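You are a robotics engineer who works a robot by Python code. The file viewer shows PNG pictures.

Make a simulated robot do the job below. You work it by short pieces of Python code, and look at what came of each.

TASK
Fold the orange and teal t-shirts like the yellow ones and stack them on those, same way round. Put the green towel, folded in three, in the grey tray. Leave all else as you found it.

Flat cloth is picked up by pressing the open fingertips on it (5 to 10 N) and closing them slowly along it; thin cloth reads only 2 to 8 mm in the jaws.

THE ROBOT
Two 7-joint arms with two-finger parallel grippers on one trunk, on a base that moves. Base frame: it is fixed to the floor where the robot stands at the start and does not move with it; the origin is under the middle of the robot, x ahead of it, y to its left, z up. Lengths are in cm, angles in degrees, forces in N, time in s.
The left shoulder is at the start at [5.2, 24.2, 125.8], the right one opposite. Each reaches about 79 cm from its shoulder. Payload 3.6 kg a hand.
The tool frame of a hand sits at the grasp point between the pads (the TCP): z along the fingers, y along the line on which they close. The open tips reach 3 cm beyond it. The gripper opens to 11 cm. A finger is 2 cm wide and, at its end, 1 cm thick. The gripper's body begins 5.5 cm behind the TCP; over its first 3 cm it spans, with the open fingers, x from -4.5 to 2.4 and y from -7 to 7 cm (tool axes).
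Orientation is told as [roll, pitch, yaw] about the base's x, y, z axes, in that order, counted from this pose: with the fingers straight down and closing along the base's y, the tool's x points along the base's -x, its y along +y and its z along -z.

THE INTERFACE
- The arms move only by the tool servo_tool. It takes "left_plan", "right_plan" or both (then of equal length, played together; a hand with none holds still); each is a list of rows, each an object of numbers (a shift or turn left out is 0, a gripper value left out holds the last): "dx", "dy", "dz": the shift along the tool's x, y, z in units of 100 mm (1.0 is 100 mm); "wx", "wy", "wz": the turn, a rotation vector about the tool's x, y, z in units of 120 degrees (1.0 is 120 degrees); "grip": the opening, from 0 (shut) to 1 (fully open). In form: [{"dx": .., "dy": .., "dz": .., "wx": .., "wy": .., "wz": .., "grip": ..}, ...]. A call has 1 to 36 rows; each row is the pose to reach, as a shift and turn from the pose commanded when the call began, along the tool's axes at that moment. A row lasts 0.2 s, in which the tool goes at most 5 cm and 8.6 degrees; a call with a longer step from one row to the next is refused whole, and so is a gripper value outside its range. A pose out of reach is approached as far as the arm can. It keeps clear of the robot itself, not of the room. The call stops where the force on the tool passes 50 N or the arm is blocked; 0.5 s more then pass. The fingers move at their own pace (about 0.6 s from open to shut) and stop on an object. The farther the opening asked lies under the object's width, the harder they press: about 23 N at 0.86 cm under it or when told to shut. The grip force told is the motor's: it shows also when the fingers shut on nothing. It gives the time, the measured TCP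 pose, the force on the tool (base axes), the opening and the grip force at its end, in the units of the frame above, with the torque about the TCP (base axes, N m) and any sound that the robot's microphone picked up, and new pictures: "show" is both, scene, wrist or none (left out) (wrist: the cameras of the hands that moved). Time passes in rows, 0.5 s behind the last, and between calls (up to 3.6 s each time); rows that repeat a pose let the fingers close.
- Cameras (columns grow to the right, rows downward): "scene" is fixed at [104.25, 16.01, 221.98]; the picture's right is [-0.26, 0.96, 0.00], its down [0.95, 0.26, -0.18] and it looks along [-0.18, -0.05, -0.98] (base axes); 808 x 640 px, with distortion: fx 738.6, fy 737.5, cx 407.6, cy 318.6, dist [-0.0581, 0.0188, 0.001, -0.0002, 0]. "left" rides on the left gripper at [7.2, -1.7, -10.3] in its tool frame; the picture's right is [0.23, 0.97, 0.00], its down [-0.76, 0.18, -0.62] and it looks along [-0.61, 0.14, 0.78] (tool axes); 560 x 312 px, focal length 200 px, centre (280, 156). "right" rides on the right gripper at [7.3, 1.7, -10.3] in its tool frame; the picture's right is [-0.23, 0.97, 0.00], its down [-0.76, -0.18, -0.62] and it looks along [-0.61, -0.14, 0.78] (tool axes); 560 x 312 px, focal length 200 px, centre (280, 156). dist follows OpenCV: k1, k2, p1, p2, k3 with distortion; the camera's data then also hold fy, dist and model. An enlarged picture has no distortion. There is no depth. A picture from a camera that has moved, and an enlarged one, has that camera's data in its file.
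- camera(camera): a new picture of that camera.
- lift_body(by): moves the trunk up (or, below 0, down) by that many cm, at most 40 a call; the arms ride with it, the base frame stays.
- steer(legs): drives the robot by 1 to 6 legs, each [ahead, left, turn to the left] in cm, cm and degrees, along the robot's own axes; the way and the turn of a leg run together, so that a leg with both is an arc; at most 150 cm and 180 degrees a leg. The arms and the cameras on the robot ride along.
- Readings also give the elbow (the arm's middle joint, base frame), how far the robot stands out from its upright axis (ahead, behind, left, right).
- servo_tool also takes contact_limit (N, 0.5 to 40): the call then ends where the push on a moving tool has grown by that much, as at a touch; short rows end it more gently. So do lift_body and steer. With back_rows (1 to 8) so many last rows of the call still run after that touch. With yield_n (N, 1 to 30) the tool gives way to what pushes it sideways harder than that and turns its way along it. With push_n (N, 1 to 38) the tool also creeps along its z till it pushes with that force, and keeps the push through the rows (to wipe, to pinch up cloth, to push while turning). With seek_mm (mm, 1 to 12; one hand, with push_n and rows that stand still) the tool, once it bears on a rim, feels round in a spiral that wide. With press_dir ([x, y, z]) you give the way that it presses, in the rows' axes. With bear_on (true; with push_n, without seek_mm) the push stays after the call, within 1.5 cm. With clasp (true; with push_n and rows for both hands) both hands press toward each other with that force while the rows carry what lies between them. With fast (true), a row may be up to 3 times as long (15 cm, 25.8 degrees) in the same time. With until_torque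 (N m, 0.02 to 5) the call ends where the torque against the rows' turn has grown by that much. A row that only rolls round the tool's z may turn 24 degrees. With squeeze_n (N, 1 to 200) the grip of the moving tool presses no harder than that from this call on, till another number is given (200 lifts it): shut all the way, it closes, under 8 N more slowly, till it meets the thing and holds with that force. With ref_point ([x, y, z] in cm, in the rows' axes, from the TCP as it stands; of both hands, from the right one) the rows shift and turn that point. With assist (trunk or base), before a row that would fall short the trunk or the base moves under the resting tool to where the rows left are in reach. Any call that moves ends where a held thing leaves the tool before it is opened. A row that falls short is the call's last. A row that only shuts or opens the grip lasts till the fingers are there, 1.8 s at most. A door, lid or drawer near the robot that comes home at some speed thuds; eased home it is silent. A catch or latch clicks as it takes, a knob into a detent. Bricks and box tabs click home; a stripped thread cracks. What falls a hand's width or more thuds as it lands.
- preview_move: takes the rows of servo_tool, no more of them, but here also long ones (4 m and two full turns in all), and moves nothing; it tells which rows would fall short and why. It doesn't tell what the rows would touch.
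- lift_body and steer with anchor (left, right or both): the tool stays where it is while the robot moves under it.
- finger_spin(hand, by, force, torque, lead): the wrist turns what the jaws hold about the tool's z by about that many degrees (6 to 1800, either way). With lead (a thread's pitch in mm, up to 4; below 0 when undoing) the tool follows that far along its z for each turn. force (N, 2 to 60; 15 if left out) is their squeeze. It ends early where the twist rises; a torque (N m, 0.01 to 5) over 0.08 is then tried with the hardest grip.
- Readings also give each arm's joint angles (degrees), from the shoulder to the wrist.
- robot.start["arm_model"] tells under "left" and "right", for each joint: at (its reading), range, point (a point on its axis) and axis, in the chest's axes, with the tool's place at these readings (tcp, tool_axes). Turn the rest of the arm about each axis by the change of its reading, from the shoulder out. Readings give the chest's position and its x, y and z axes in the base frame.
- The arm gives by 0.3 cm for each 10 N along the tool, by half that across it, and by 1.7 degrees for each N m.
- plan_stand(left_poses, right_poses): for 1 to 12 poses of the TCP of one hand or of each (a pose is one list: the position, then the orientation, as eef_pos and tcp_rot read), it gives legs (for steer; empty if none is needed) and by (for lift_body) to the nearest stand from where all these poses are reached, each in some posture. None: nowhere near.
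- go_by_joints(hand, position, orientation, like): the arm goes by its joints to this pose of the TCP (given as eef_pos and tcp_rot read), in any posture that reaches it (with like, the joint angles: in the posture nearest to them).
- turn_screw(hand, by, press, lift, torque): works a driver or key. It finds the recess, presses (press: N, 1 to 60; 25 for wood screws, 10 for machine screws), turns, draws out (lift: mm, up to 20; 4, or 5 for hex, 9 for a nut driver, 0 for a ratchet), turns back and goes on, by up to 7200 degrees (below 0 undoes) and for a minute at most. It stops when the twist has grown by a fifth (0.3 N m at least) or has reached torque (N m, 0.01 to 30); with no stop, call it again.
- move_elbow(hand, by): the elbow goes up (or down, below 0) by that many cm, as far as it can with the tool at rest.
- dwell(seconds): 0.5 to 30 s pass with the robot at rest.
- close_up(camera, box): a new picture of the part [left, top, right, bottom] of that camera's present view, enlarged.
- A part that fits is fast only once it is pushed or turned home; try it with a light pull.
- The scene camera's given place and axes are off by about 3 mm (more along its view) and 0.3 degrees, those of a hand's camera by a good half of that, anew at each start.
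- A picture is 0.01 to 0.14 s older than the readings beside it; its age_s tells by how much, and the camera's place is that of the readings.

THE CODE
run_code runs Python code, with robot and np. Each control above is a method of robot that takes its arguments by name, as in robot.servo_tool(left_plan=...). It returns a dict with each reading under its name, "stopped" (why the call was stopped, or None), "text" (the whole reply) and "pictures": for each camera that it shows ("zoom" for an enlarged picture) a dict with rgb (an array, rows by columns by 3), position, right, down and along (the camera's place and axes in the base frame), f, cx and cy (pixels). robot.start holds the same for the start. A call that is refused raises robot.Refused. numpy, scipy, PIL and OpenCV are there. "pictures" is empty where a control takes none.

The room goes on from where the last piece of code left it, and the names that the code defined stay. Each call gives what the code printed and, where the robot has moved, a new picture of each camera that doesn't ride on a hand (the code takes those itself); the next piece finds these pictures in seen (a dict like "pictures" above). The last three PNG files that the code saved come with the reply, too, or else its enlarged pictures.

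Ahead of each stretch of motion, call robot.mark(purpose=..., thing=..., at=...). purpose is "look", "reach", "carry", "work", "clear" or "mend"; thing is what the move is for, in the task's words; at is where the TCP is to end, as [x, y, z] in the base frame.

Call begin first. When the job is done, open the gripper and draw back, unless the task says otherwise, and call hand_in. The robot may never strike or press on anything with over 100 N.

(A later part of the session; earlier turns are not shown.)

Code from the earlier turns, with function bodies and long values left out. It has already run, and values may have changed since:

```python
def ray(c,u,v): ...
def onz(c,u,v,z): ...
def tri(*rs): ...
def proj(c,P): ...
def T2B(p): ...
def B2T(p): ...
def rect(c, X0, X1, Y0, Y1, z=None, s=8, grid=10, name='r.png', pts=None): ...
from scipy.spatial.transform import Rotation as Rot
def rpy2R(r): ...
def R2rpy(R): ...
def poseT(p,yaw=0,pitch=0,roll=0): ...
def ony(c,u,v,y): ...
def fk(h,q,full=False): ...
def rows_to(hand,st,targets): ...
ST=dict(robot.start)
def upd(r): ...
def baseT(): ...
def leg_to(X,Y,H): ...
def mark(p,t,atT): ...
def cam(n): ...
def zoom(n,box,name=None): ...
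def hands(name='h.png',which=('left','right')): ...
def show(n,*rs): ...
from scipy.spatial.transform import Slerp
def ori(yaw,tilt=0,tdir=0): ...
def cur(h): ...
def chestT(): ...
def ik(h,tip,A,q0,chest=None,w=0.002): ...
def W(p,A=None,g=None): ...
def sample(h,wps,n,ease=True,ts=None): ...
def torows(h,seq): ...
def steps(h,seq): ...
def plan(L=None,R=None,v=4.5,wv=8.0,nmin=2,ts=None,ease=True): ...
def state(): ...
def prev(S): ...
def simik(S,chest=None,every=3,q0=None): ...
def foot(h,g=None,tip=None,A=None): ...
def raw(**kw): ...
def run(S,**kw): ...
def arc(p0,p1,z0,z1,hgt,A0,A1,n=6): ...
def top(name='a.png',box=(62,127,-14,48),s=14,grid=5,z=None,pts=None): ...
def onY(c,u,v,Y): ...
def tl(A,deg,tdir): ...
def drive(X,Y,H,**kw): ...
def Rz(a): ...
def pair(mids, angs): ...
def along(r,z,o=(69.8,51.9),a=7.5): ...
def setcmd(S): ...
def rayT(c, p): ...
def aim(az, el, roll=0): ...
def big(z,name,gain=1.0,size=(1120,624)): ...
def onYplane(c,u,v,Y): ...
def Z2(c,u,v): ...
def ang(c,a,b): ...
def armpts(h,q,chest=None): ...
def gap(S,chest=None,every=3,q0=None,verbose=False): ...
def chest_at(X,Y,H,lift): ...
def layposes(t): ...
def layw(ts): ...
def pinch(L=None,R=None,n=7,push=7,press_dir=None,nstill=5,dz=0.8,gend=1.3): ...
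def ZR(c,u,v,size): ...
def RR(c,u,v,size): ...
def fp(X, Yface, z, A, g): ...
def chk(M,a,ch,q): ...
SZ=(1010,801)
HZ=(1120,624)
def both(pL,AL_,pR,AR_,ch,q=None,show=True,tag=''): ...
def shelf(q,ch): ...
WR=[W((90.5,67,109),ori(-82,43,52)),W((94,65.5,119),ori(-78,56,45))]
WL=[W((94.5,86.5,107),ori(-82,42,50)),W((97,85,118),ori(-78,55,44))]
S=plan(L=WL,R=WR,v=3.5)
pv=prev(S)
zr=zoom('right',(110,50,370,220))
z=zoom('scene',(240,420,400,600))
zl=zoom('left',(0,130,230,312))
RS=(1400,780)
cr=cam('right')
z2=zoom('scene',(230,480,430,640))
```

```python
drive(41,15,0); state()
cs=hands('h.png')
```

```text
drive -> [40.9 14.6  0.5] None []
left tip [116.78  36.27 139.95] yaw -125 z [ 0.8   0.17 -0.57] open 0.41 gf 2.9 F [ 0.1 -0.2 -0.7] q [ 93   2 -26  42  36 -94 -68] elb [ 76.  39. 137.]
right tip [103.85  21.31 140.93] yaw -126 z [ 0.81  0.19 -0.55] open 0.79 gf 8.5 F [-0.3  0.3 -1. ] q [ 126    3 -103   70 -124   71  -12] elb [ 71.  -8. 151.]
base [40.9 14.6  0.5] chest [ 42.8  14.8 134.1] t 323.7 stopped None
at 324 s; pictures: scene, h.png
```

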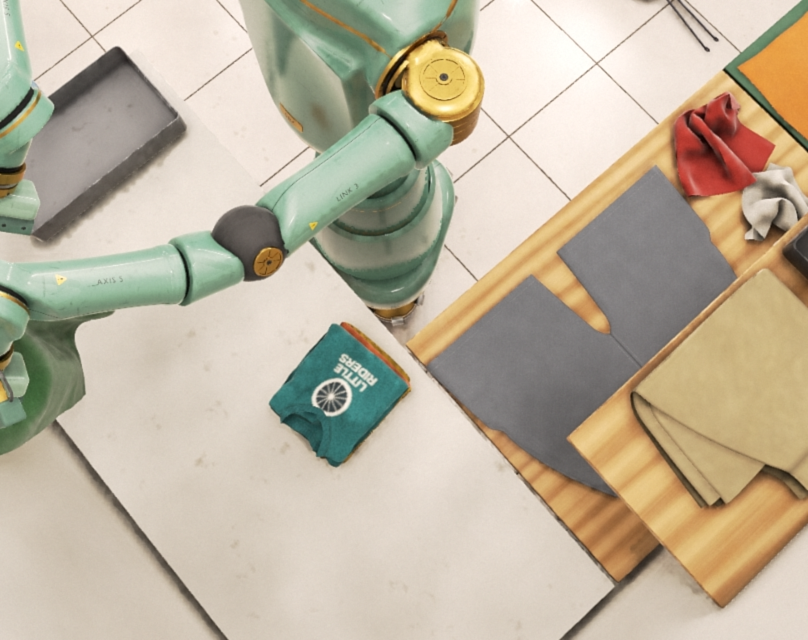

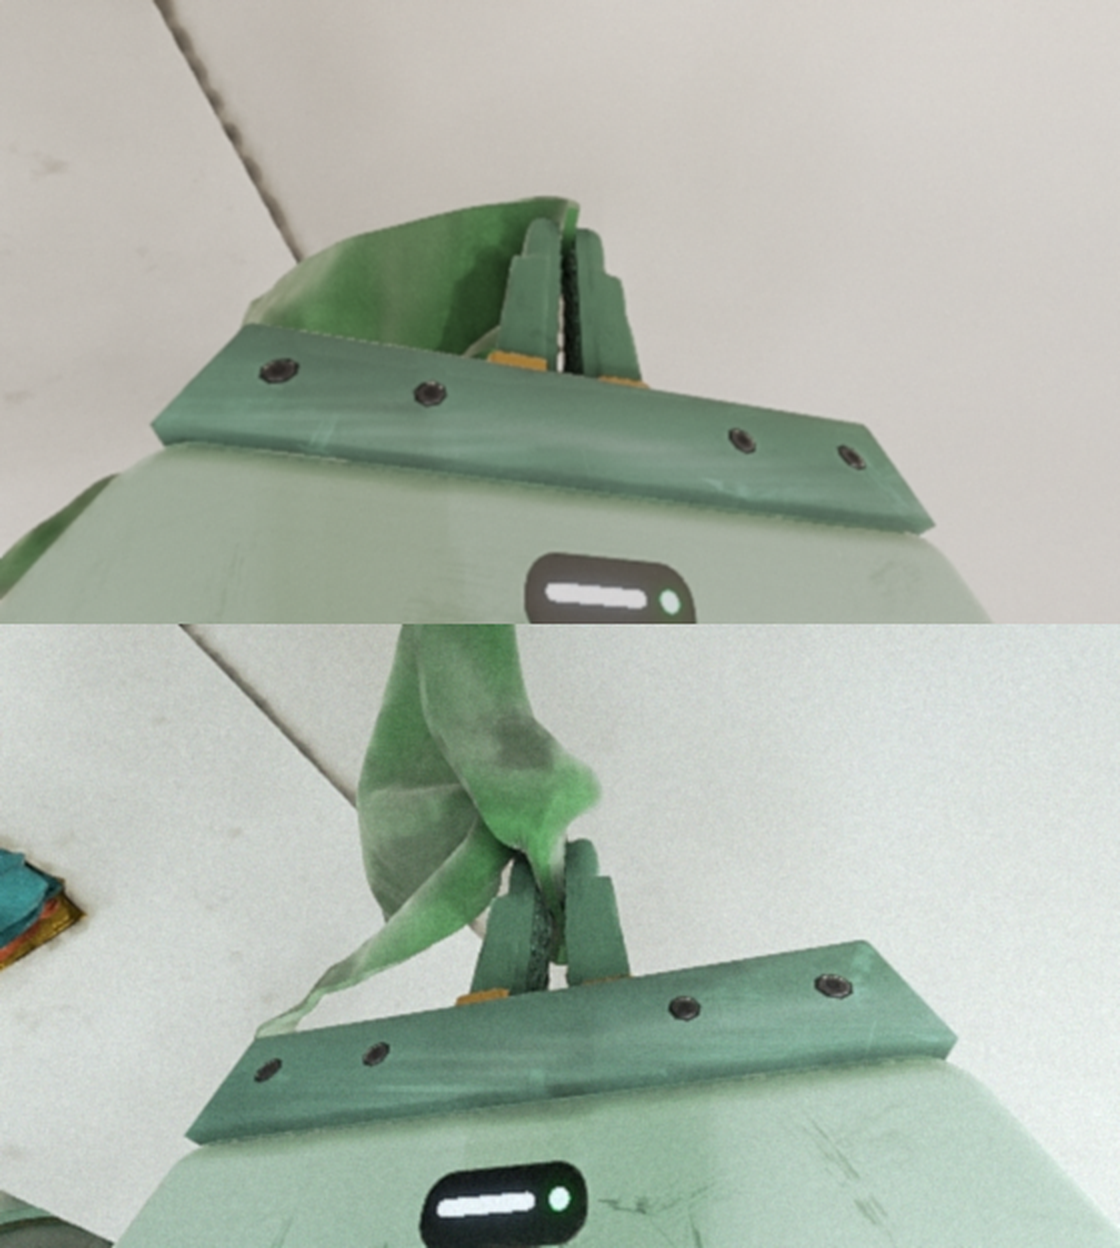

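```python
AL=ori(-90,52,0);AR=ori(-90,52,0)
S=plan(L=[W((96,32.5,140),AL)],R=[W((96,8,140),AR)],v=3.5,wv=7)
pv=prev(S); print(len(S['left']),pv,gap(S,every=1)); simik(S)
mark('work','green towel',(94,32.5,142))
if pv.startswith('every'):
    r=run(S); state()
cs=hands('h.png')
z=zoom('scene',(0,100,260,330)); big(z,'s.png',1.2,(1010,801))
```

```text
9 every row is in reach [1.2, 1.6, 2.6, 4.0, 5.5, 6.9, 8.3, 9.2, 9.5, 9.5]
l 0 [116.  36. 140.] [ 91   2 -25  46  37 -97 -66] err 0.0 0.0 elb [ 76.  39. 136.]
l 3 [108.  35. 140.] [  78   -3   -9   78   40 -127  -51] err 0.0 0.0 elb [ 75.  37. 129.]
l 6 [ 99.  33. 140.] [  72  -23    8  102   36 -153  -43] err 0.0 0.0 elb [ 73.  27. 126.]
l 8 [ 96.  32. 140.] [  70  -23    6  108   47 -164  -30] err 0.6 1.0 elb [ 72.  27. 125.]
r 0 [104.  21. 141.] [ 126    3 -104   71 -123   71  -12] err 0.0 0.0 elb [ 71.  -8. 151.]
r 3 [101.  16. 141.] [ 132   11 -107   85 -122   75  -19] err 0.0 0.0 elb [ 70. -12. 153.]
r 6 [ 97.  10. 140.] [ 139   19 -111   98 -121   79  -27] err 0.0 0.0 elb [ 67. -17. 155.]
r 8 [ 96.   8. 140.] [ 141   21 -113  101 -121   80  -30] err 0.0 0.0 elb [ 66. -18. 156.]
left tip [ 95.94  32.49 140.04] yaw -90 z [ 0.79 -0.   -0.62] open 0.41 gf 2.5 F [ 0.2 -0.6 -0.7] q [ 100   37  -60  108   99 -123   11] elb [ 70.  56. 139.]
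right tip [ 95.99   7.96 140.02] yaw -90 z [ 0.79 -0.   -0.62] open 0.79 gf 8.2 F [-0.7  0.  -0.7] q [ 141   21 -113  101 -121   80  -30] elb [ 66. -18. 156.]
base [40.9 14.6  0.5] chest [ 42.8  14.8 134. ] t 331.0 stopped None
at 332 s; pictures: scene, h.png, s.png
```

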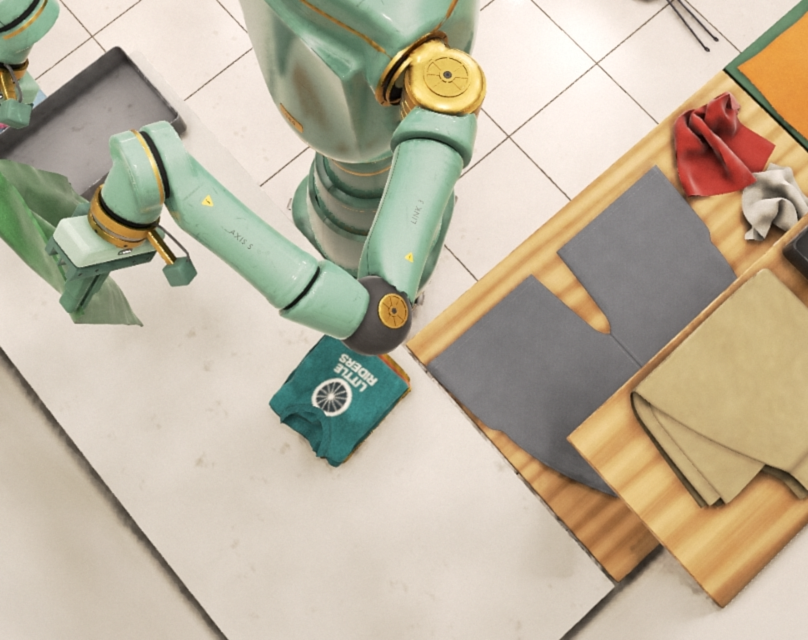

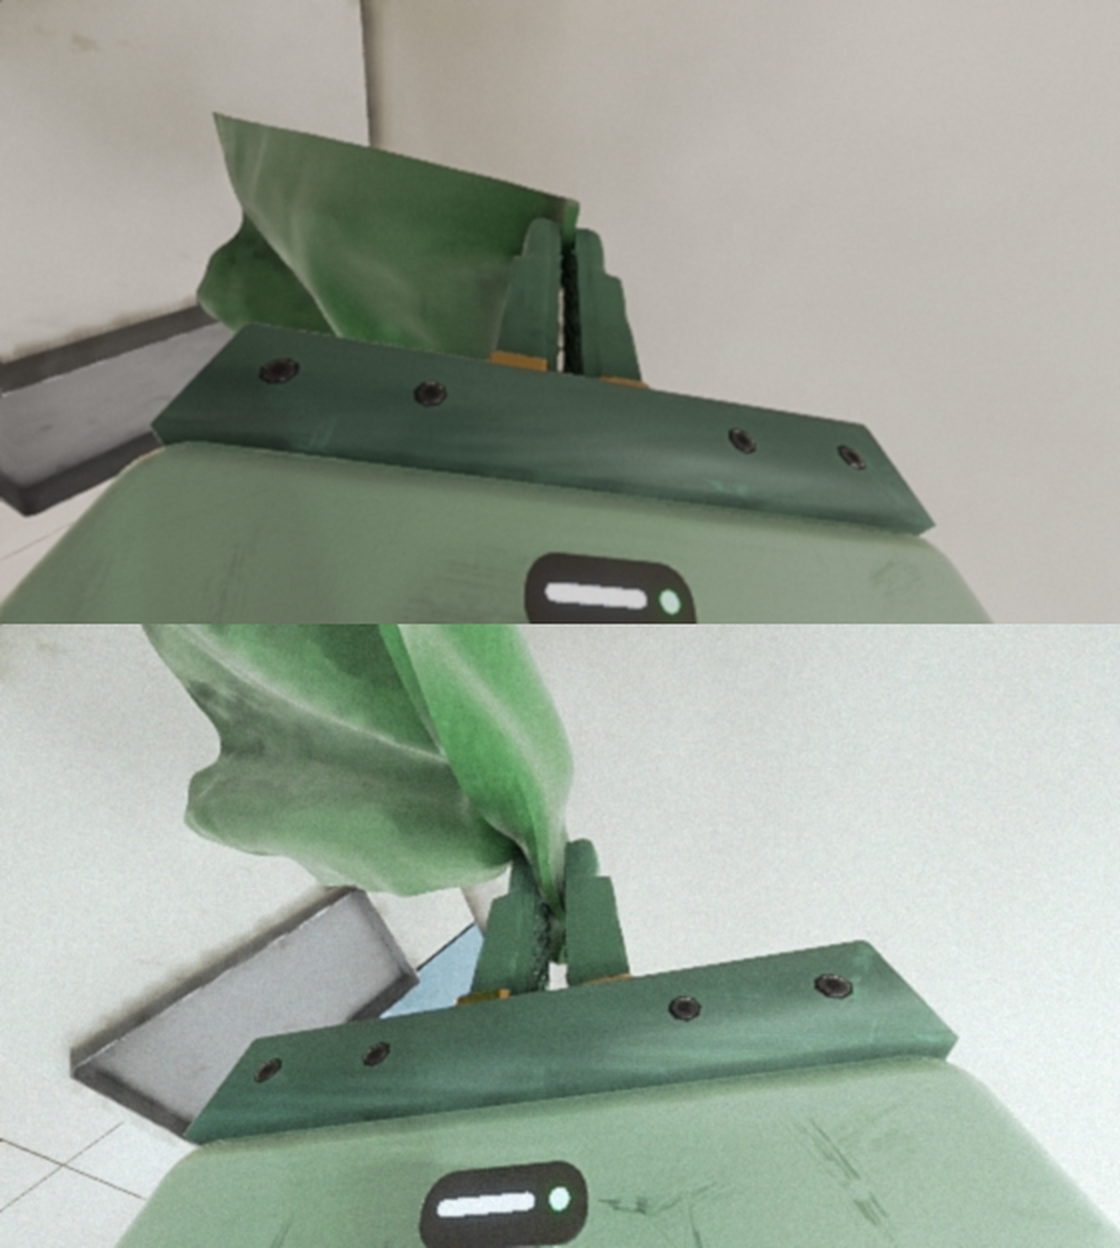

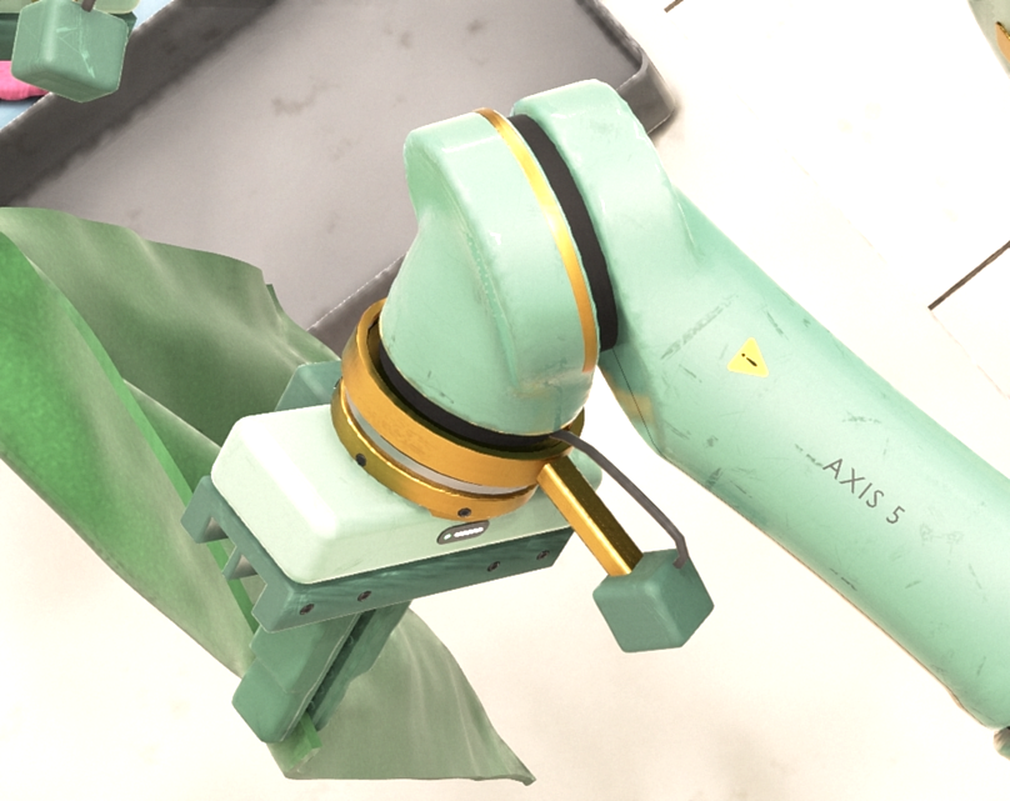

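```python
z=zoom('scene',(0,100,260,330)); cs=hands('h.png')
p,e=tri(Z2(cs[0],214,113),RR(z,533,782,SZ)); print('corner under left',B2T(p).round(1),np.round(e,2))
p,e=tri(Z2(cs[0],198,298),Z2(cs[1],187,820-624)); print('corner under right?',B2T(p).round(1),np.round(e,2))
zr=zoom('right',(60,0,330,152)); big(zr,'r.png',1.3,(1400,780))
zl=zoom('left',(80,40,320,175)); big(zl,'l.png',1.5,(1400,780))
zr2=zoom('right',(220,80,330,180)); big(zr2,'r2.png',1.6,(1120,624))
```

```text
corner under left [ 96.7  25.9 103.3] [0.35 0.35]
corner under right? [ 90.9   9.8 105.5] [0.06 0.06]
at 335 s; pictures: r.png, l.png, r2.png
```

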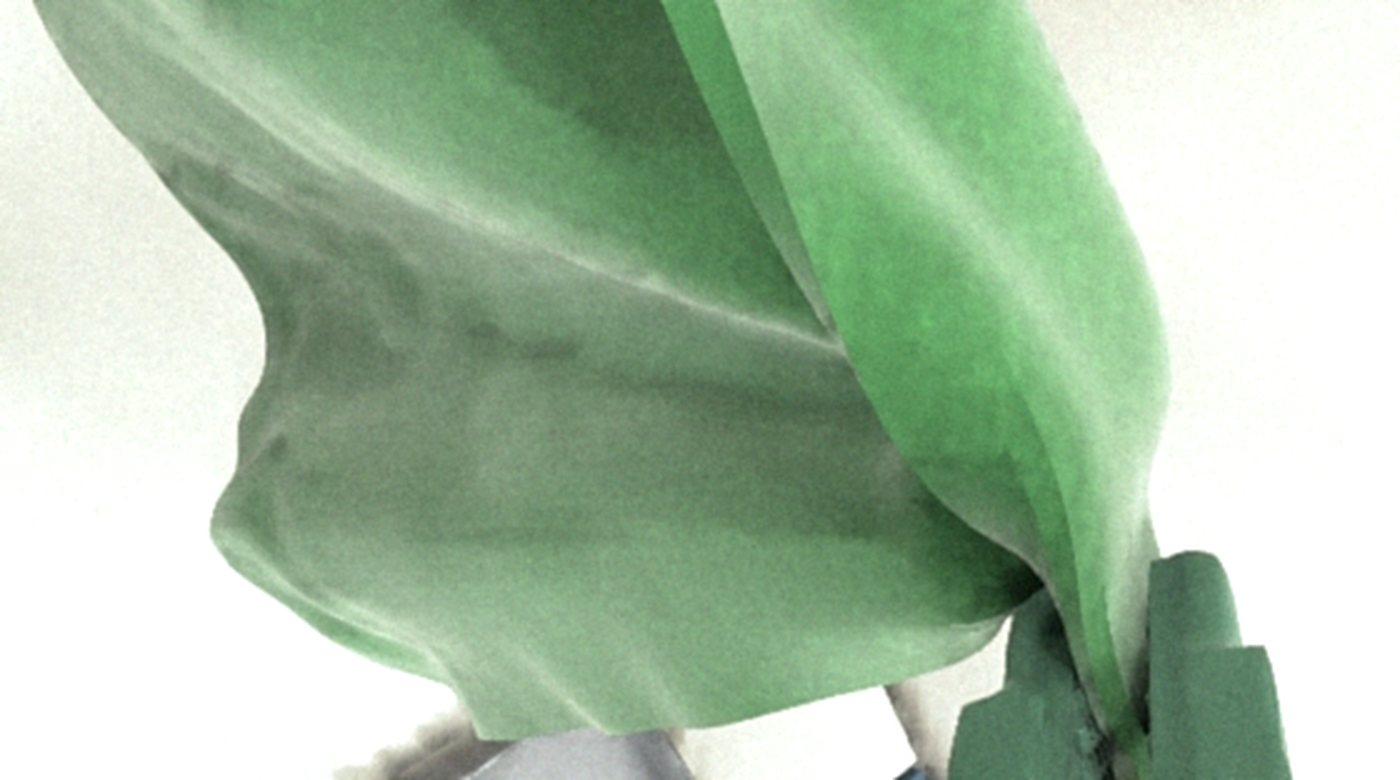

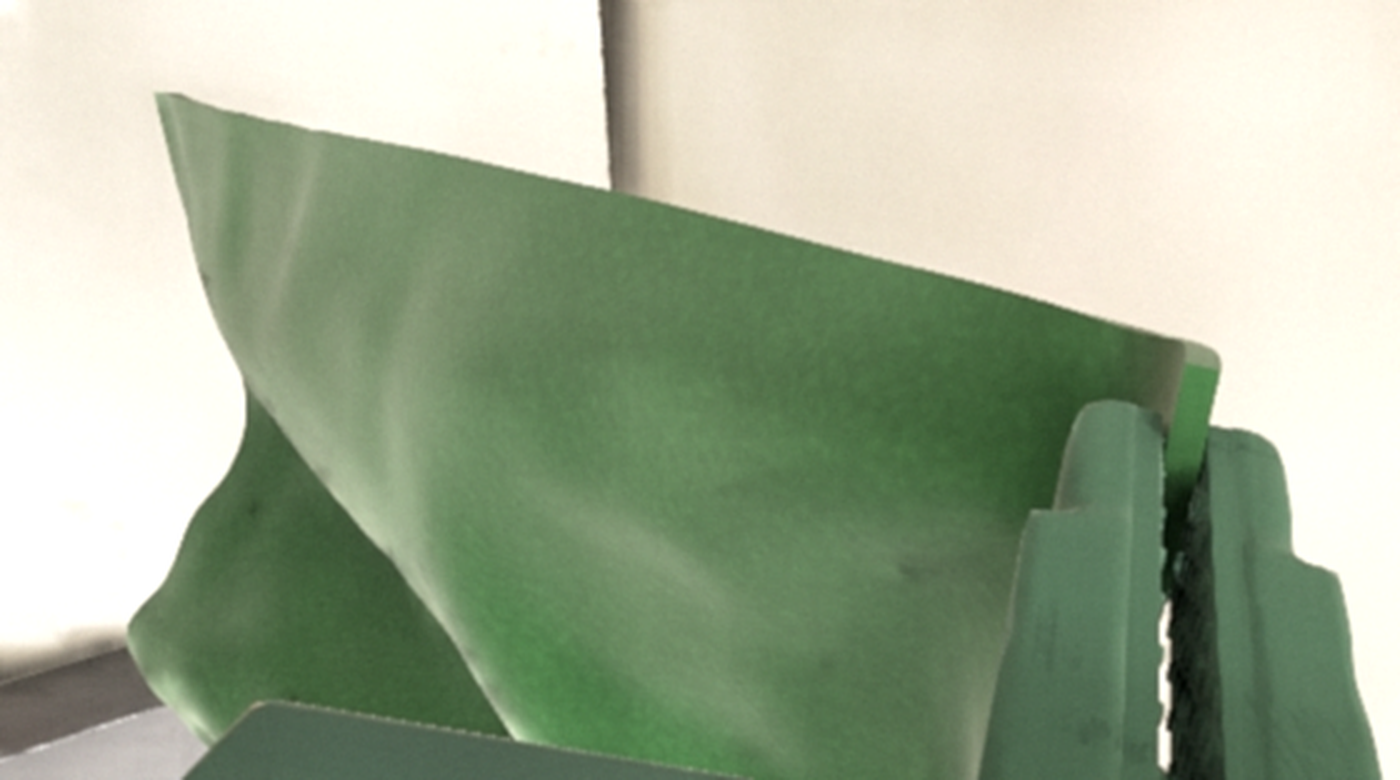

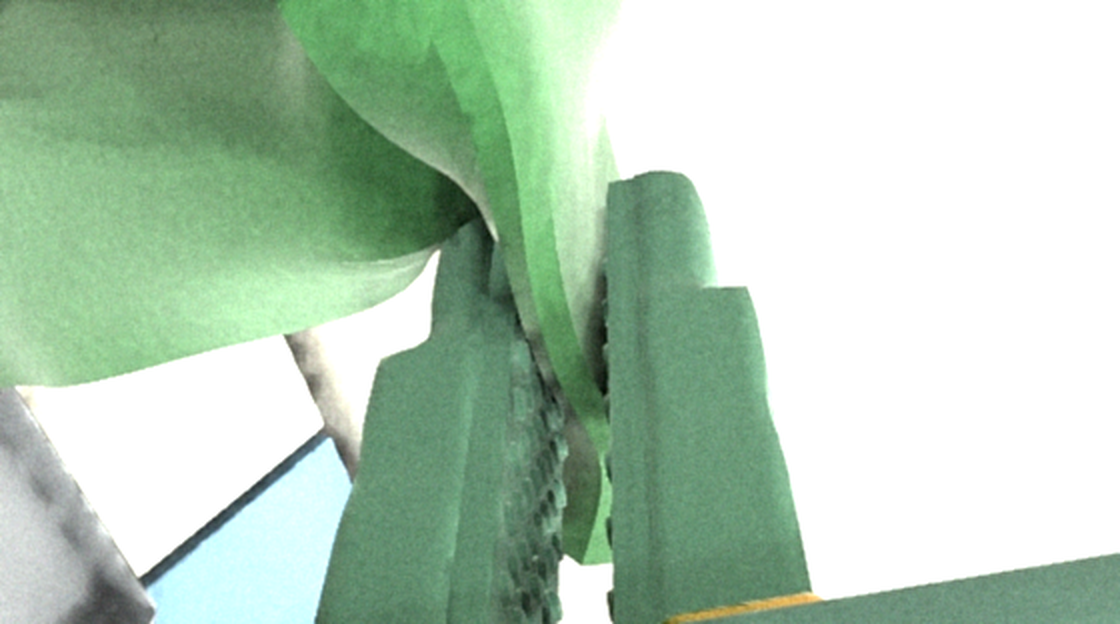

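```python
AR2=aim(72,-35,0)
print(AR2.round(2), cur('right')[1].round(2))
S=plan(L=[W((96.5,29.5,141.5),AL),W((97,26,142),AL)],R=[W((96,8.5,130),Slerp([0,1],Rot.from_matrix([cur('right')[1],AR2]))(0.5).as_matrix()),W((95,15.5,120),AR2)],v=3.5,wv=7)
pv=prev(S); print(len(S['left']),pv,gap(S,every=1)); simik(S)
print([round(float(np.linalg.norm(a[0]-b[0])),1) for a,b in zip(S['left'],S['right'])])
```

```text
[[ 0.18  0.95  0.25]
 [ 0.55 -0.31  0.78]
 [ 0.82 -0.   -0.57]] [[ 0.    0.62  0.79]
 [ 1.   -0.   -0.  ]
 [ 0.    0.79 -0.62]]
13 every row is in reach [9.6, 9.9, 10.4, 11.1, 11.9, 12.8, 13.9, 14.4, 14.5, 14.6, 14.7, 14.9, 15.0, 15.0]
l 0 [ 96.  32. 140.] [ 100   37  -60  108   99 -123   11] err 0.0 0.0 elb [ 71.  56. 139.]
l 3 [ 96.  31. 141.] [ 101   34  -61  106  100 -124   12] err 0.0 0.0 elb [ 71.  54. 139.]
l 6 [ 97.  29. 142.] [ 103   30  -62  103  100 -124   14] err 0.0 0.0 elb [ 72.  53. 140.]
l 9 [ 97.  27. 142.] [ 104   27  -63  101   99 -125   15] err 0.0 0.0 elb [ 73.  51. 141.]
l 12 [ 97.  26. 142.] [ 104   25  -64  100   99 -125   16] err 0.0 0.0 elb [ 73.  50. 141.]
r 0 [ 96.   8. 140.] [ 140   22 -113  101 -121   79  -29] err 0.0 0.0 elb [ 66. -18. 155.]
r 3 [ 96.   8. 135.] [ 131   29 -108  103 -115   71  -26] err 0.0 0.0 elb [ 68. -22. 151.]
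r 6 [ 96.   9. 129.] [ 118   37 -102  102 -105   59  -26] err 0.0 0.0 elb [ 70. -26. 145.]
r 9 [ 95.  12. 123.] [102  38 -95  98 -93  48 -28] err 0.0 0.0 elb [ 71. -26. 138.]
r 12 [ 95.  16. 120.] [ 91  35 -90  94 -84  42 -33] err 0.0 0.0 elb [ 72. -25. 133.]
[24.4, 24.1, 23.8, 23.6, 23.6, 23.8, 24.0, 24.0, 23.9, 23.9, 24.1, 24.3, 24.5]
at 335 s; pictures: scene
```

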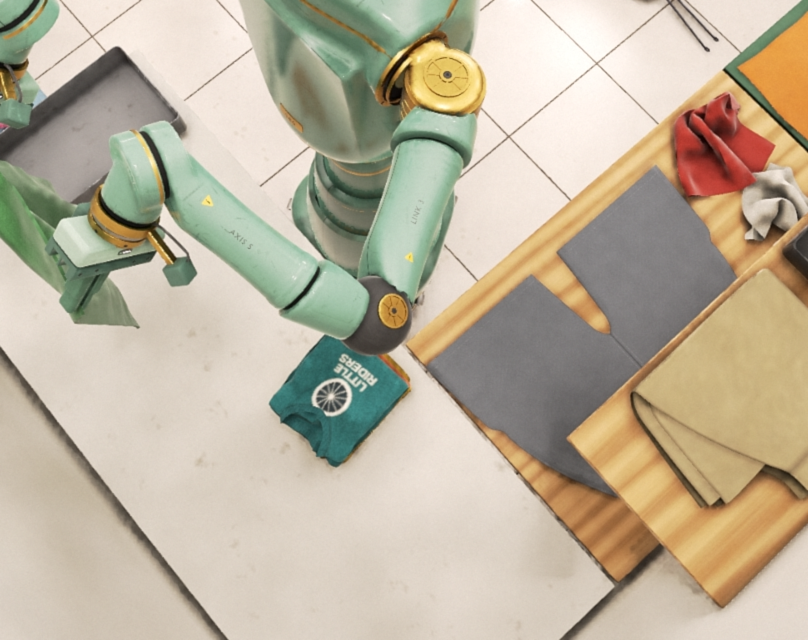

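```python
mark('mend','green towel',(94.3,13.2,121.7))
r=run(S,squeeze_n=22); state()
cs=hands('h.png')
z=zoom('scene',(0,140,230,340)); big(z,'s.png',1.2,(1010,801))
```

```text
left tip [ 97.09  25.95 141.97] yaw -90 z [ 0.79 -0.   -0.62] open 0.43 gf 4.0 F [ 0.2 -0.8 -2.2] q [ 105   25  -64   99   99 -124   15] elb [ 73.  50. 141.]
right tip [ 95.01  15.46 120.04] yaw -108 z [ 0.25  0.78 -0.58] open 0.77 gf 8.2 F [ 0.6 -0.2  1.9] q [ 91  36 -89  94 -85  43 -33] elb [ 72. -25. 133.]
base [40.9 14.6  0.5] chest [ 42.8  14.7 134. ] t 338.5 stopped None
at 339 s; pictures: scene, h.png, s.png
```

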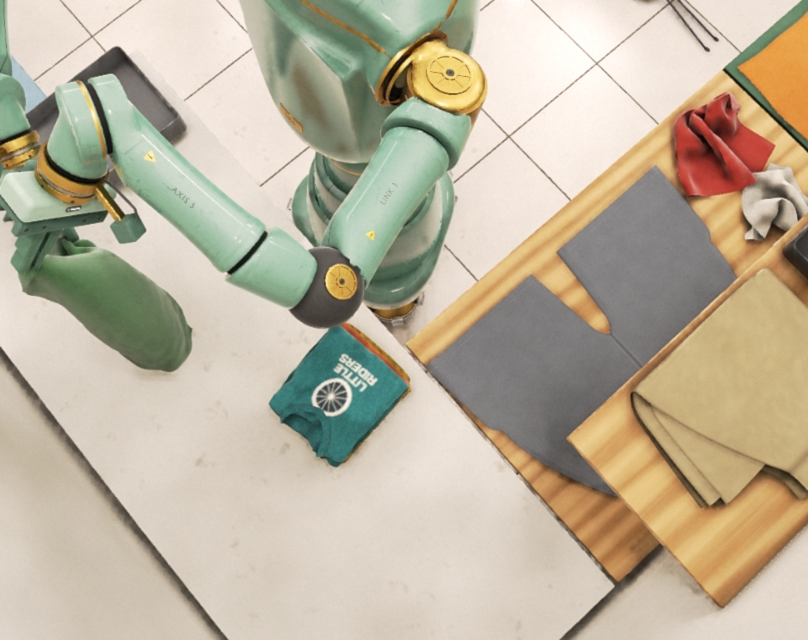

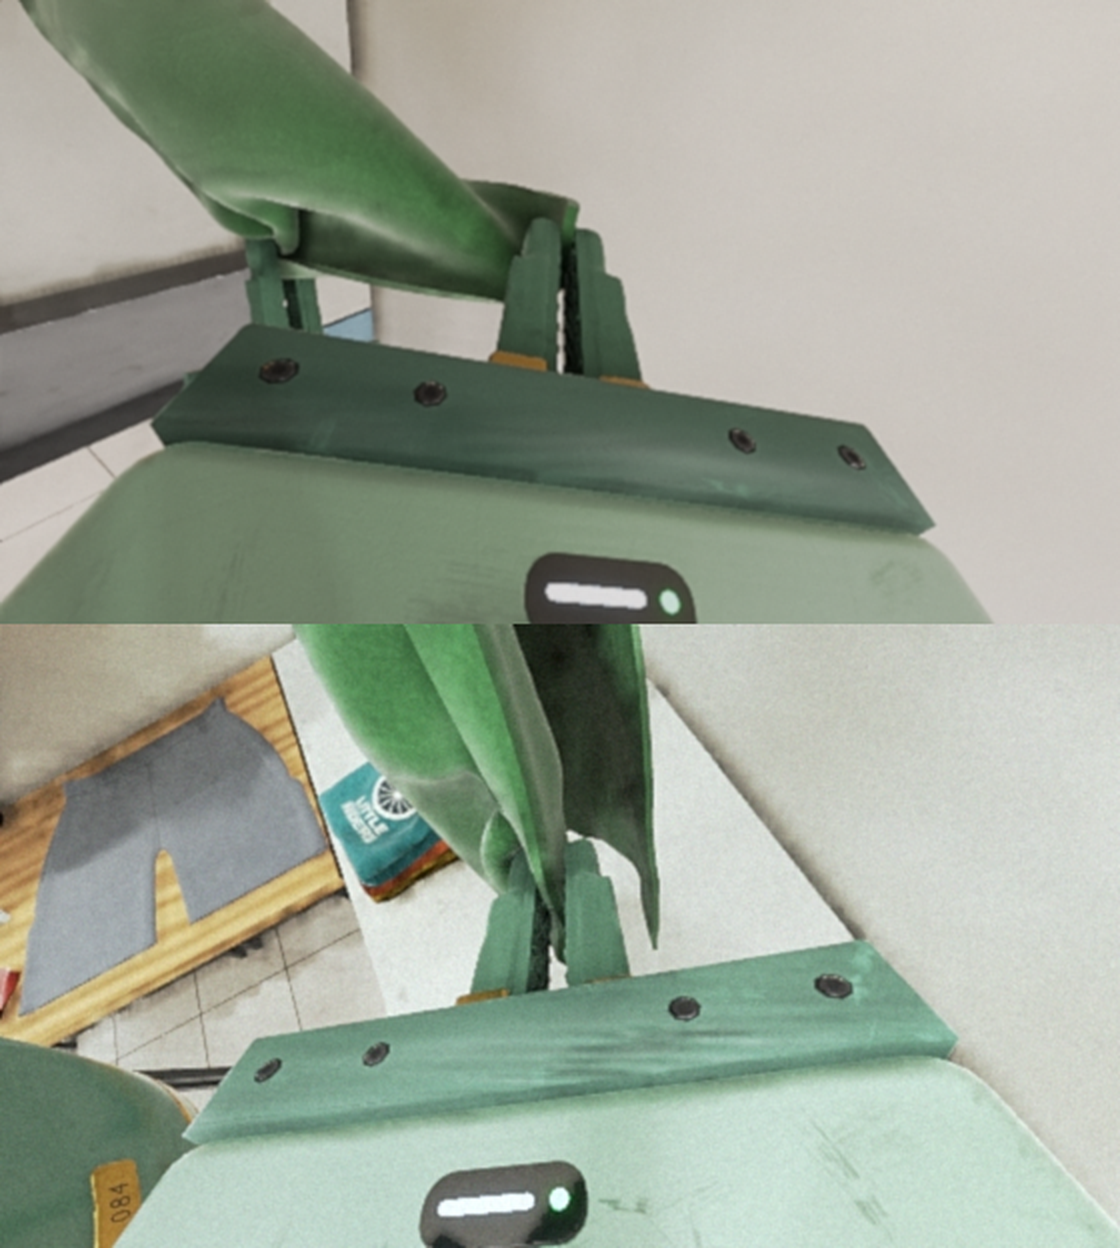

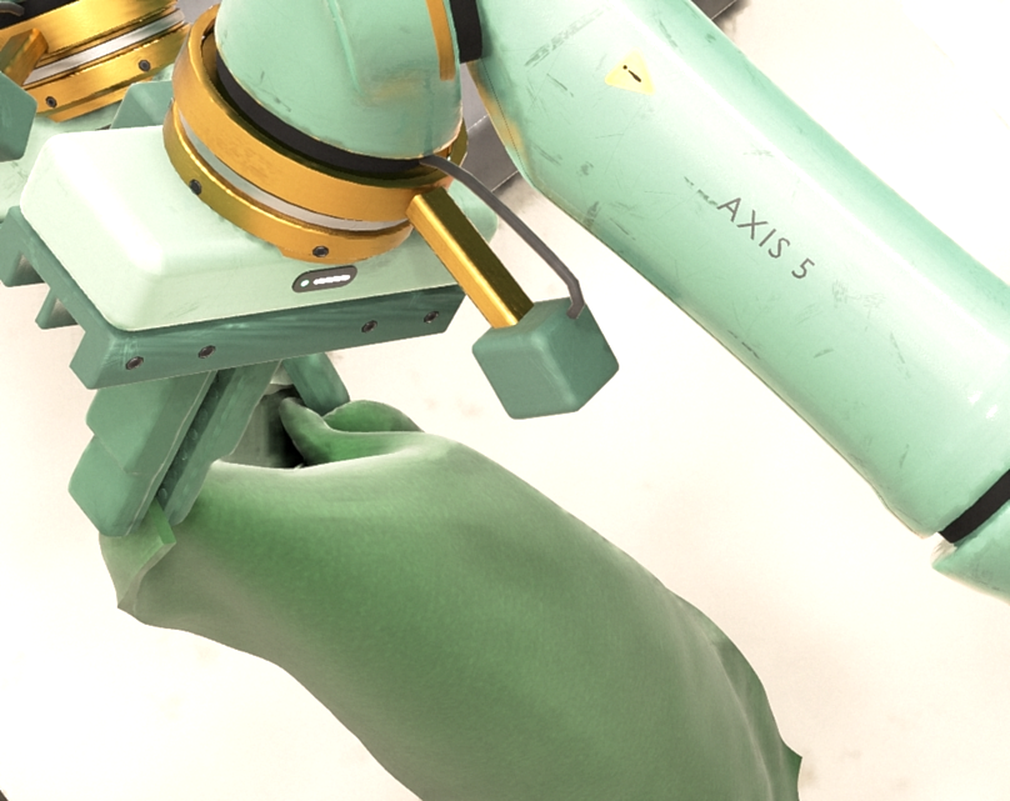

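```python
pr,Ar=cur('right')
S={'right':[(pr+[0,0.1,0.5],Ar,0.),(pr+[0,0.2,0.8],Ar,2.5),(pr+[0,0.2,0.8],Ar,5.0),(pr+[0,0.2,0.8],Ar,5.0)]}
r=run(S,squeeze_n=200); state()
```

```text
left tip [ 97.08  25.98 142.  ] yaw -90 z [ 0.79 -0.   -0.62] open 0.41 gf 3.3 F [ 0.3 -0.4 -1.2] q [ 105   25  -64   99   99 -124   16] elb [ 73.  50. 141.]
right tip [ 95.    15.66 120.8 ] yaw -108 z [ 0.25  0.78 -0.58] open 5.04 gf 0.0 F [ 0.4 -0.9  0.7] q [ 92  35 -89  94 -85  43 -32] elb [ 72. -25. 133.]
base [40.9 14.6  0.5] chest [ 42.8  14.7 134. ] t 343.3 stopped None
at 343 s; pictures: scene
```

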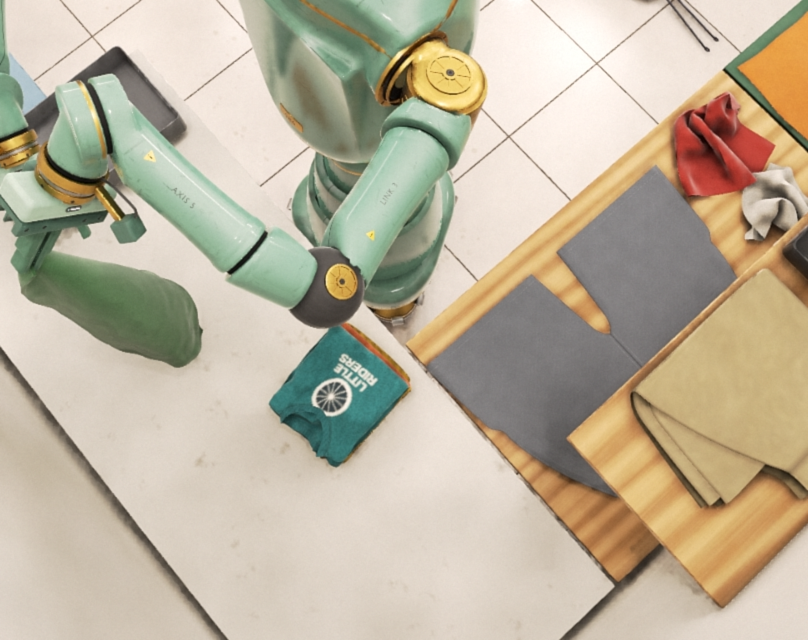

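```python
cs=hands('h.png')
z=zoom('scene',(0,180,230,400)); big(z,'s.png',1.2,(1010,801))
```

```text
at 345 s; pictures: h.png, s.png
```

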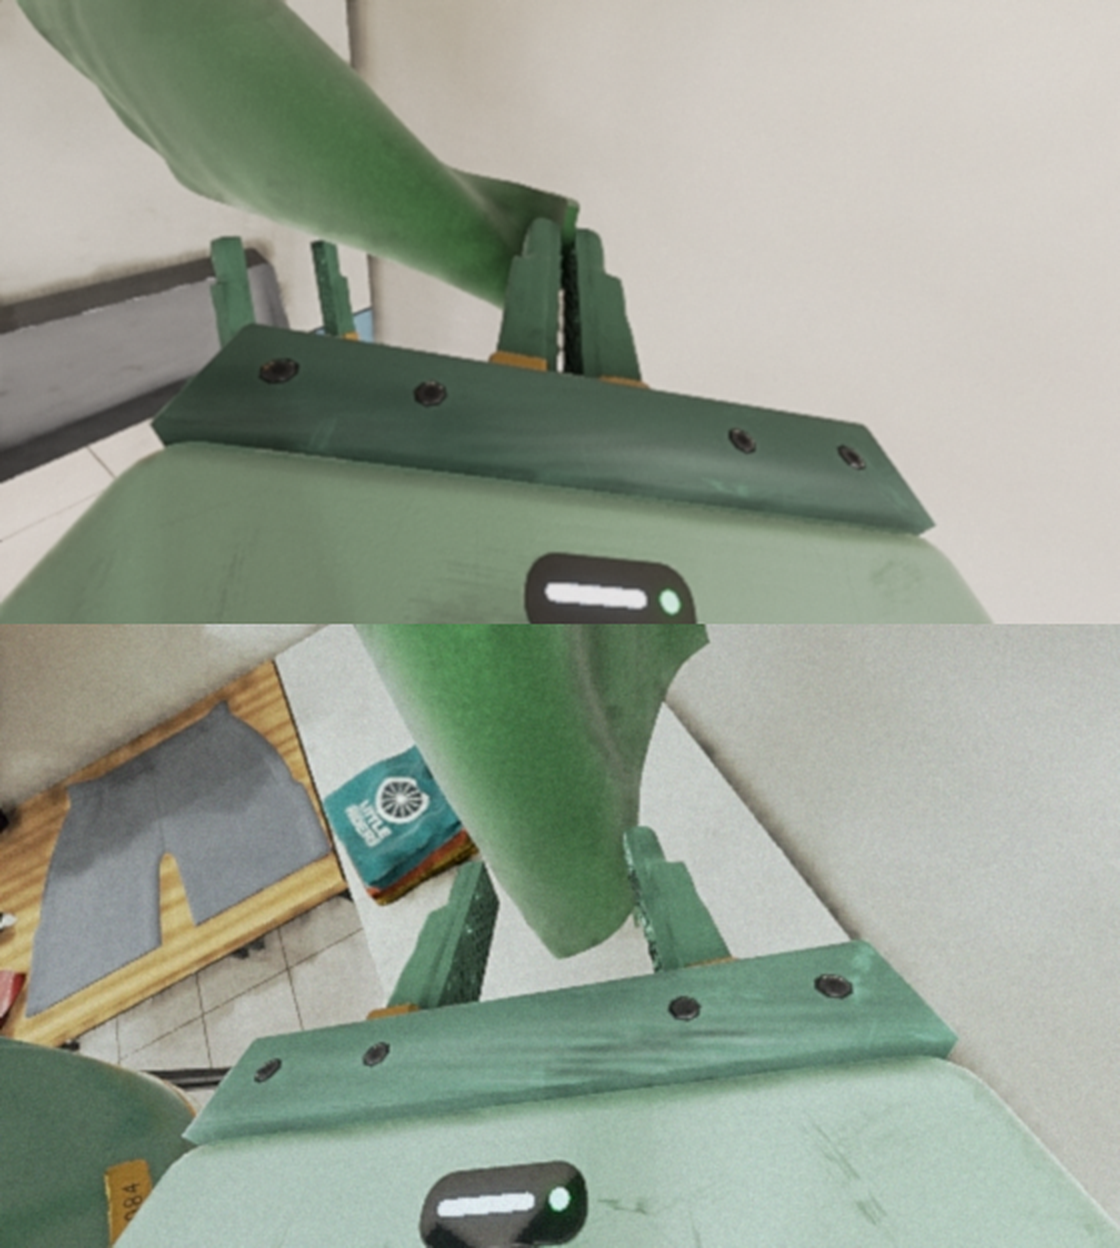

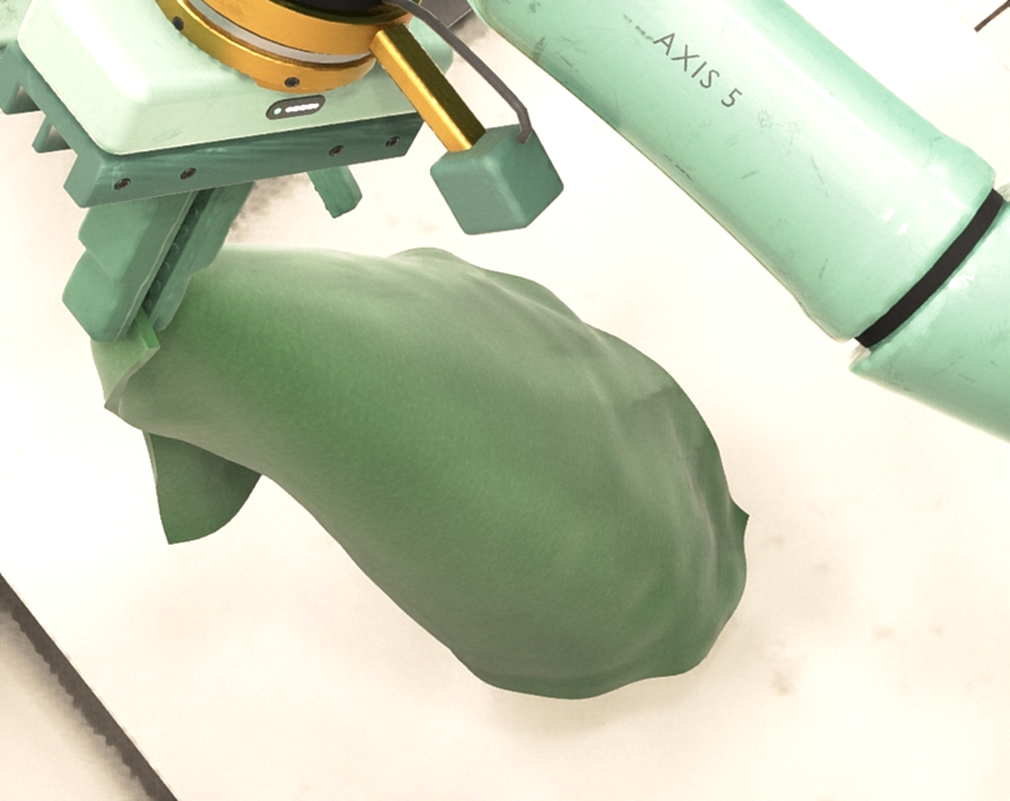

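```python
zr=zoom('right',(270,0,410,80)); big(zr,'r.png',1.6,(1120,624))
z2=zoom('scene',(5,265,95,340)); big(z2,'s.png',1.5,(1010,801))
p,e=tri(Z2(cs[1],708,16),RR(z,168,543,SZ)); print('A',B2T(p).round(1),np.round(e,2))
p,e=tri(Z2(cs[1],558,333),RR(z,748,515,SZ)); print('low?',B2T(p).round(1),np.round(e,2))
print(B2T(cs[1]['position']).round(1),B2T(cs[0]['position']).round(1))
```

```text
A [105.8  22.9 119.8] [0.17 0.17]
low? [91.1 24.2 81.8] [0.73 0.73]
[ 94.5   8.8 134.4] [ 85.5  33.2 148.9]
at 349 s; pictures: r.png, s.png
```

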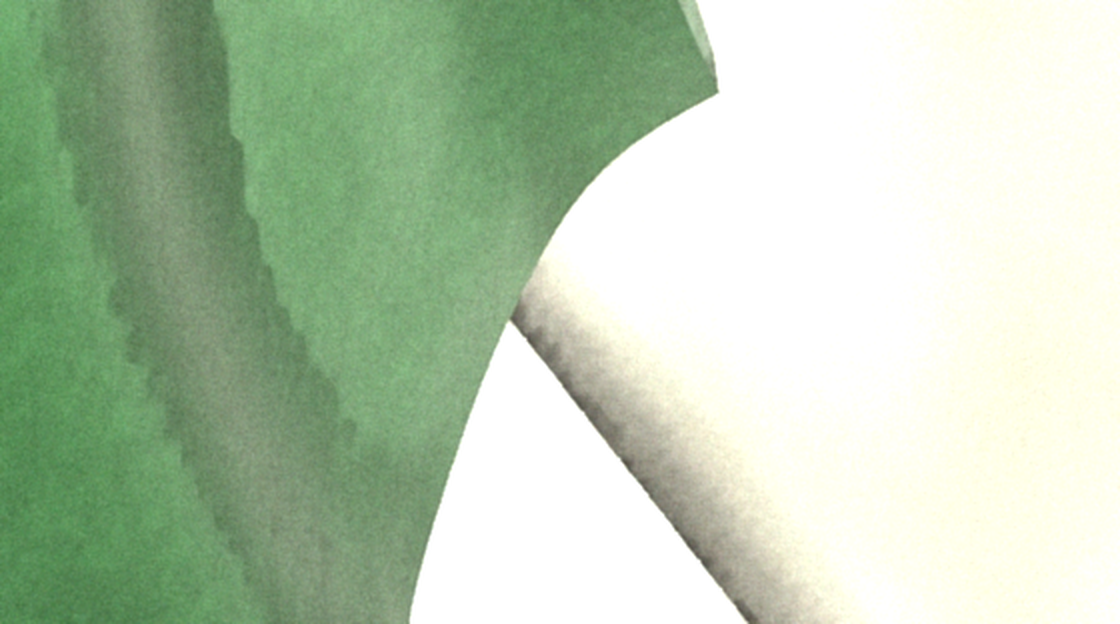

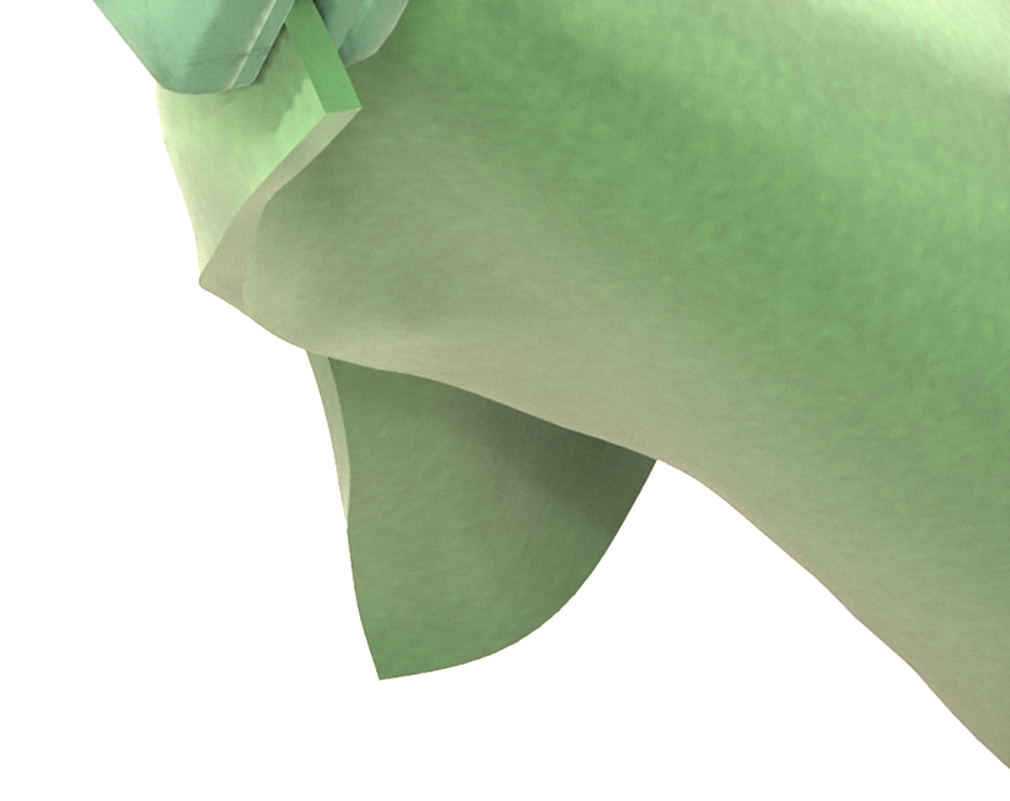

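```python
def dens(P,n=40):
    P=np.array(P,float);t=np.linspace(0,len(P)-1,n*len(P));return np.stack([np.interp(t,np.arange(len(P)),P[:,i]) for i in(0,1)],1)
def curve(c1,P1,s1,c2,P2,s2):
    out=[]
    for a in P1:
        r1=RR(c1,*a,s1);best=min((tri(r1,RR(c2,*b,s2)) for b in dens(P2,15)),key=lambda x:x[1][0]); out.append(B2T(best[0])); print(a,B2T(best[0]).round(1),round(best[1][0],2))
    return np.array(out)
LE=curve(z2,[(380,679),(450,668),(520,640),(580,585),(620,525),(657,460)],SZ,zr,[(718,92),(640,135),(590,185),(540,260),(480,385),(440,500),(410,622)],HZ)
SE=curve(zr,[(718,92),(712,50),(695,0)],HZ,z2,[(380,679),(357,590),(348,510),(338,430),(315,352)],SZ)
```

```text
(380, 679) [106.1  22.5 119.4] 0.01
(450, 668) [105.4  22.8 119. ] 0.0
(520, 640) [104.6  22.9 118.4] 0.0
(580, 585) [103.7  22.5 117.9] 0.0
(620, 525) [102.9  22.  117.5] 0.01
(657, 460) [102.   21.4 116.9] 0.01
(718, 92) [106.1  22.5 119.4] 0.01
(712, 50) [106.   22.7 119.8] 0.04
(695, 0) [105.8  22.9 120.3] 0.02
at 349 s; pictures: none, as the robot has not moved
```

```python
Bp=cur('left')[0]; Ap=np.array([106.1,22.5,119.4]); rel=Ap-Bp
for rot,Bn in((-70,(94,27,142)),(-80,(93,27,142)),(-90,(92,28,142)),(-100,(91,28,142))):
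    Q=Rz(rot);An=np.array(Bn)+Q@rel; az=166+rot
    AR3=aim(az,-27,0)
    q=both(Bn,Q@AL,An-4*AR3[:,2],AR3,chestT(),tag='%d A%s az%d'%(rot,An.round(1),az))
    S=plan(L=[W(Bn,Q@AL)],R=[W(An-4.5*AR3[:,2],AR3,4.0)],v=3.5,wv=6); print('   ',len(S['left']),prev(S))
```

```text
-70 A[ 93.8  17.3 119.4] az96 l [  82   22  -20   83  131 -130  -61] e0.0/0.0 el[ 74  50 131] | r [ 81  31 -76  74 -67  72 -87] e0.0/0.0 el[ 73 -23 129] gap 19.9
    15 every row is in reach
-80 A[ 91.1  17.5 119.4] az86 l [  83   20  -18   77  141 -138  -64] e0.0/0.0 el[ 74  49 132] | r [ 80  40 -78  95 -70  52 -62] e0.0/0.0 el[ 70 -27 129] gap 19.9
    16 every row is in reach
-90 A[ 88.5  19.  119.4] az76 l [  86   20  -19   70  154 -147  -66] e0.0/0.0 el[ 74  49 133] | r [ 86  45 -87 112 -87  33 -26] e0.0/0.0 el[ 69 -29 131] gap 19.9
    18 every row is in reach
-100 A[ 86.   19.7 119.4] az66 l [  91   24  -33   63  164 -141  -80] e0.1/0.5 el[ 74  50 136] | r [  75   44  -75  126 -130   44   10] e0.0/0.0 el[ 69 -29 127] gap 19.7
    20 every row is in reach
at 351 s; pictures: scene
```

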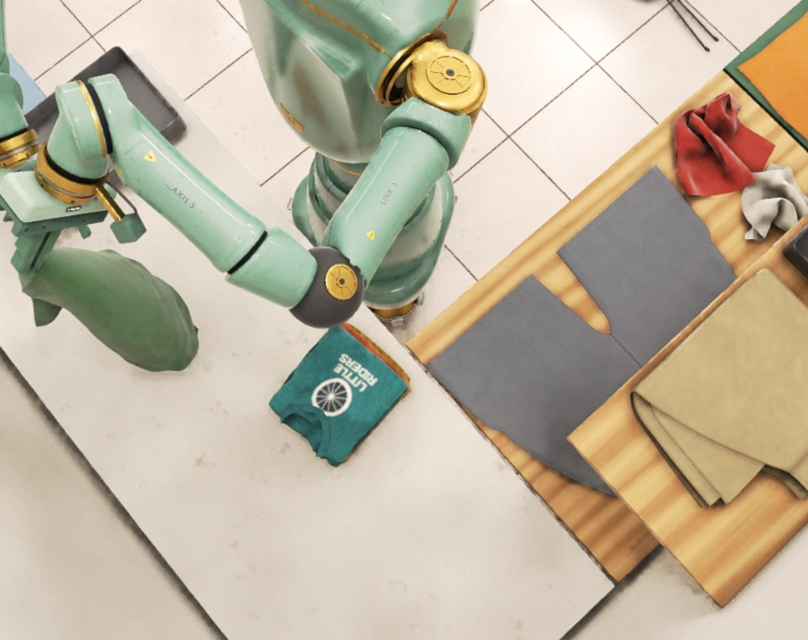

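```python
rot=-75;Bn=np.array([94,27.5,142]);Q=Rz(rot);An=Bn+Q@rel;AR3=aim(88,-27,0)
pr,Ar=cur('right')
Am=Slerp([0,1],Rot.from_matrix([Ar,AR3]))(0.5).as_matrix()
S=plan(L=[W((95.5,26.7,142),Rz(rot/2)@AL),W(Bn,Q@AL)],R=[W((94,12,121.8),Am,4.6),W(An-5.5*AR3[:,2],AR3,4.2)],v=3.5,wv=5.5,ts=[0,0.5,1])
pv=prev(S); print(len(S['left']),pv,An)
mark('mend','green towel',An-1*AR3[:,2])
if pv.startswith('every'):
    r=run(S); state()
```

```text
17 every row is in reach [ 92.9710367   17.88717474 119.40110481]
left tip [ 93.96  27.43 141.96] yaw -165 z [ 0.21 -0.76 -0.61] open 0.41 gf 3.2 F [ 0.2 -0.3 -0.7] q [  88   30  -34   79  137 -116  -75] elb [ 72.  53. 134.]
right tip [ 92.76  13.02 121.86] yaw -92 z [ 0.03  0.89 -0.45] open 4.13 gf 0.1 F [ 0.5 -1.2  0.9] q [ 81  38 -77  88 -67  58 -71] elb [ 71. -26. 130.]
base [40.9 14.6  0.5] chest [ 42.8  14.7 134. ] t 354.8 stopped None
at 355 s; pictures: scene
```

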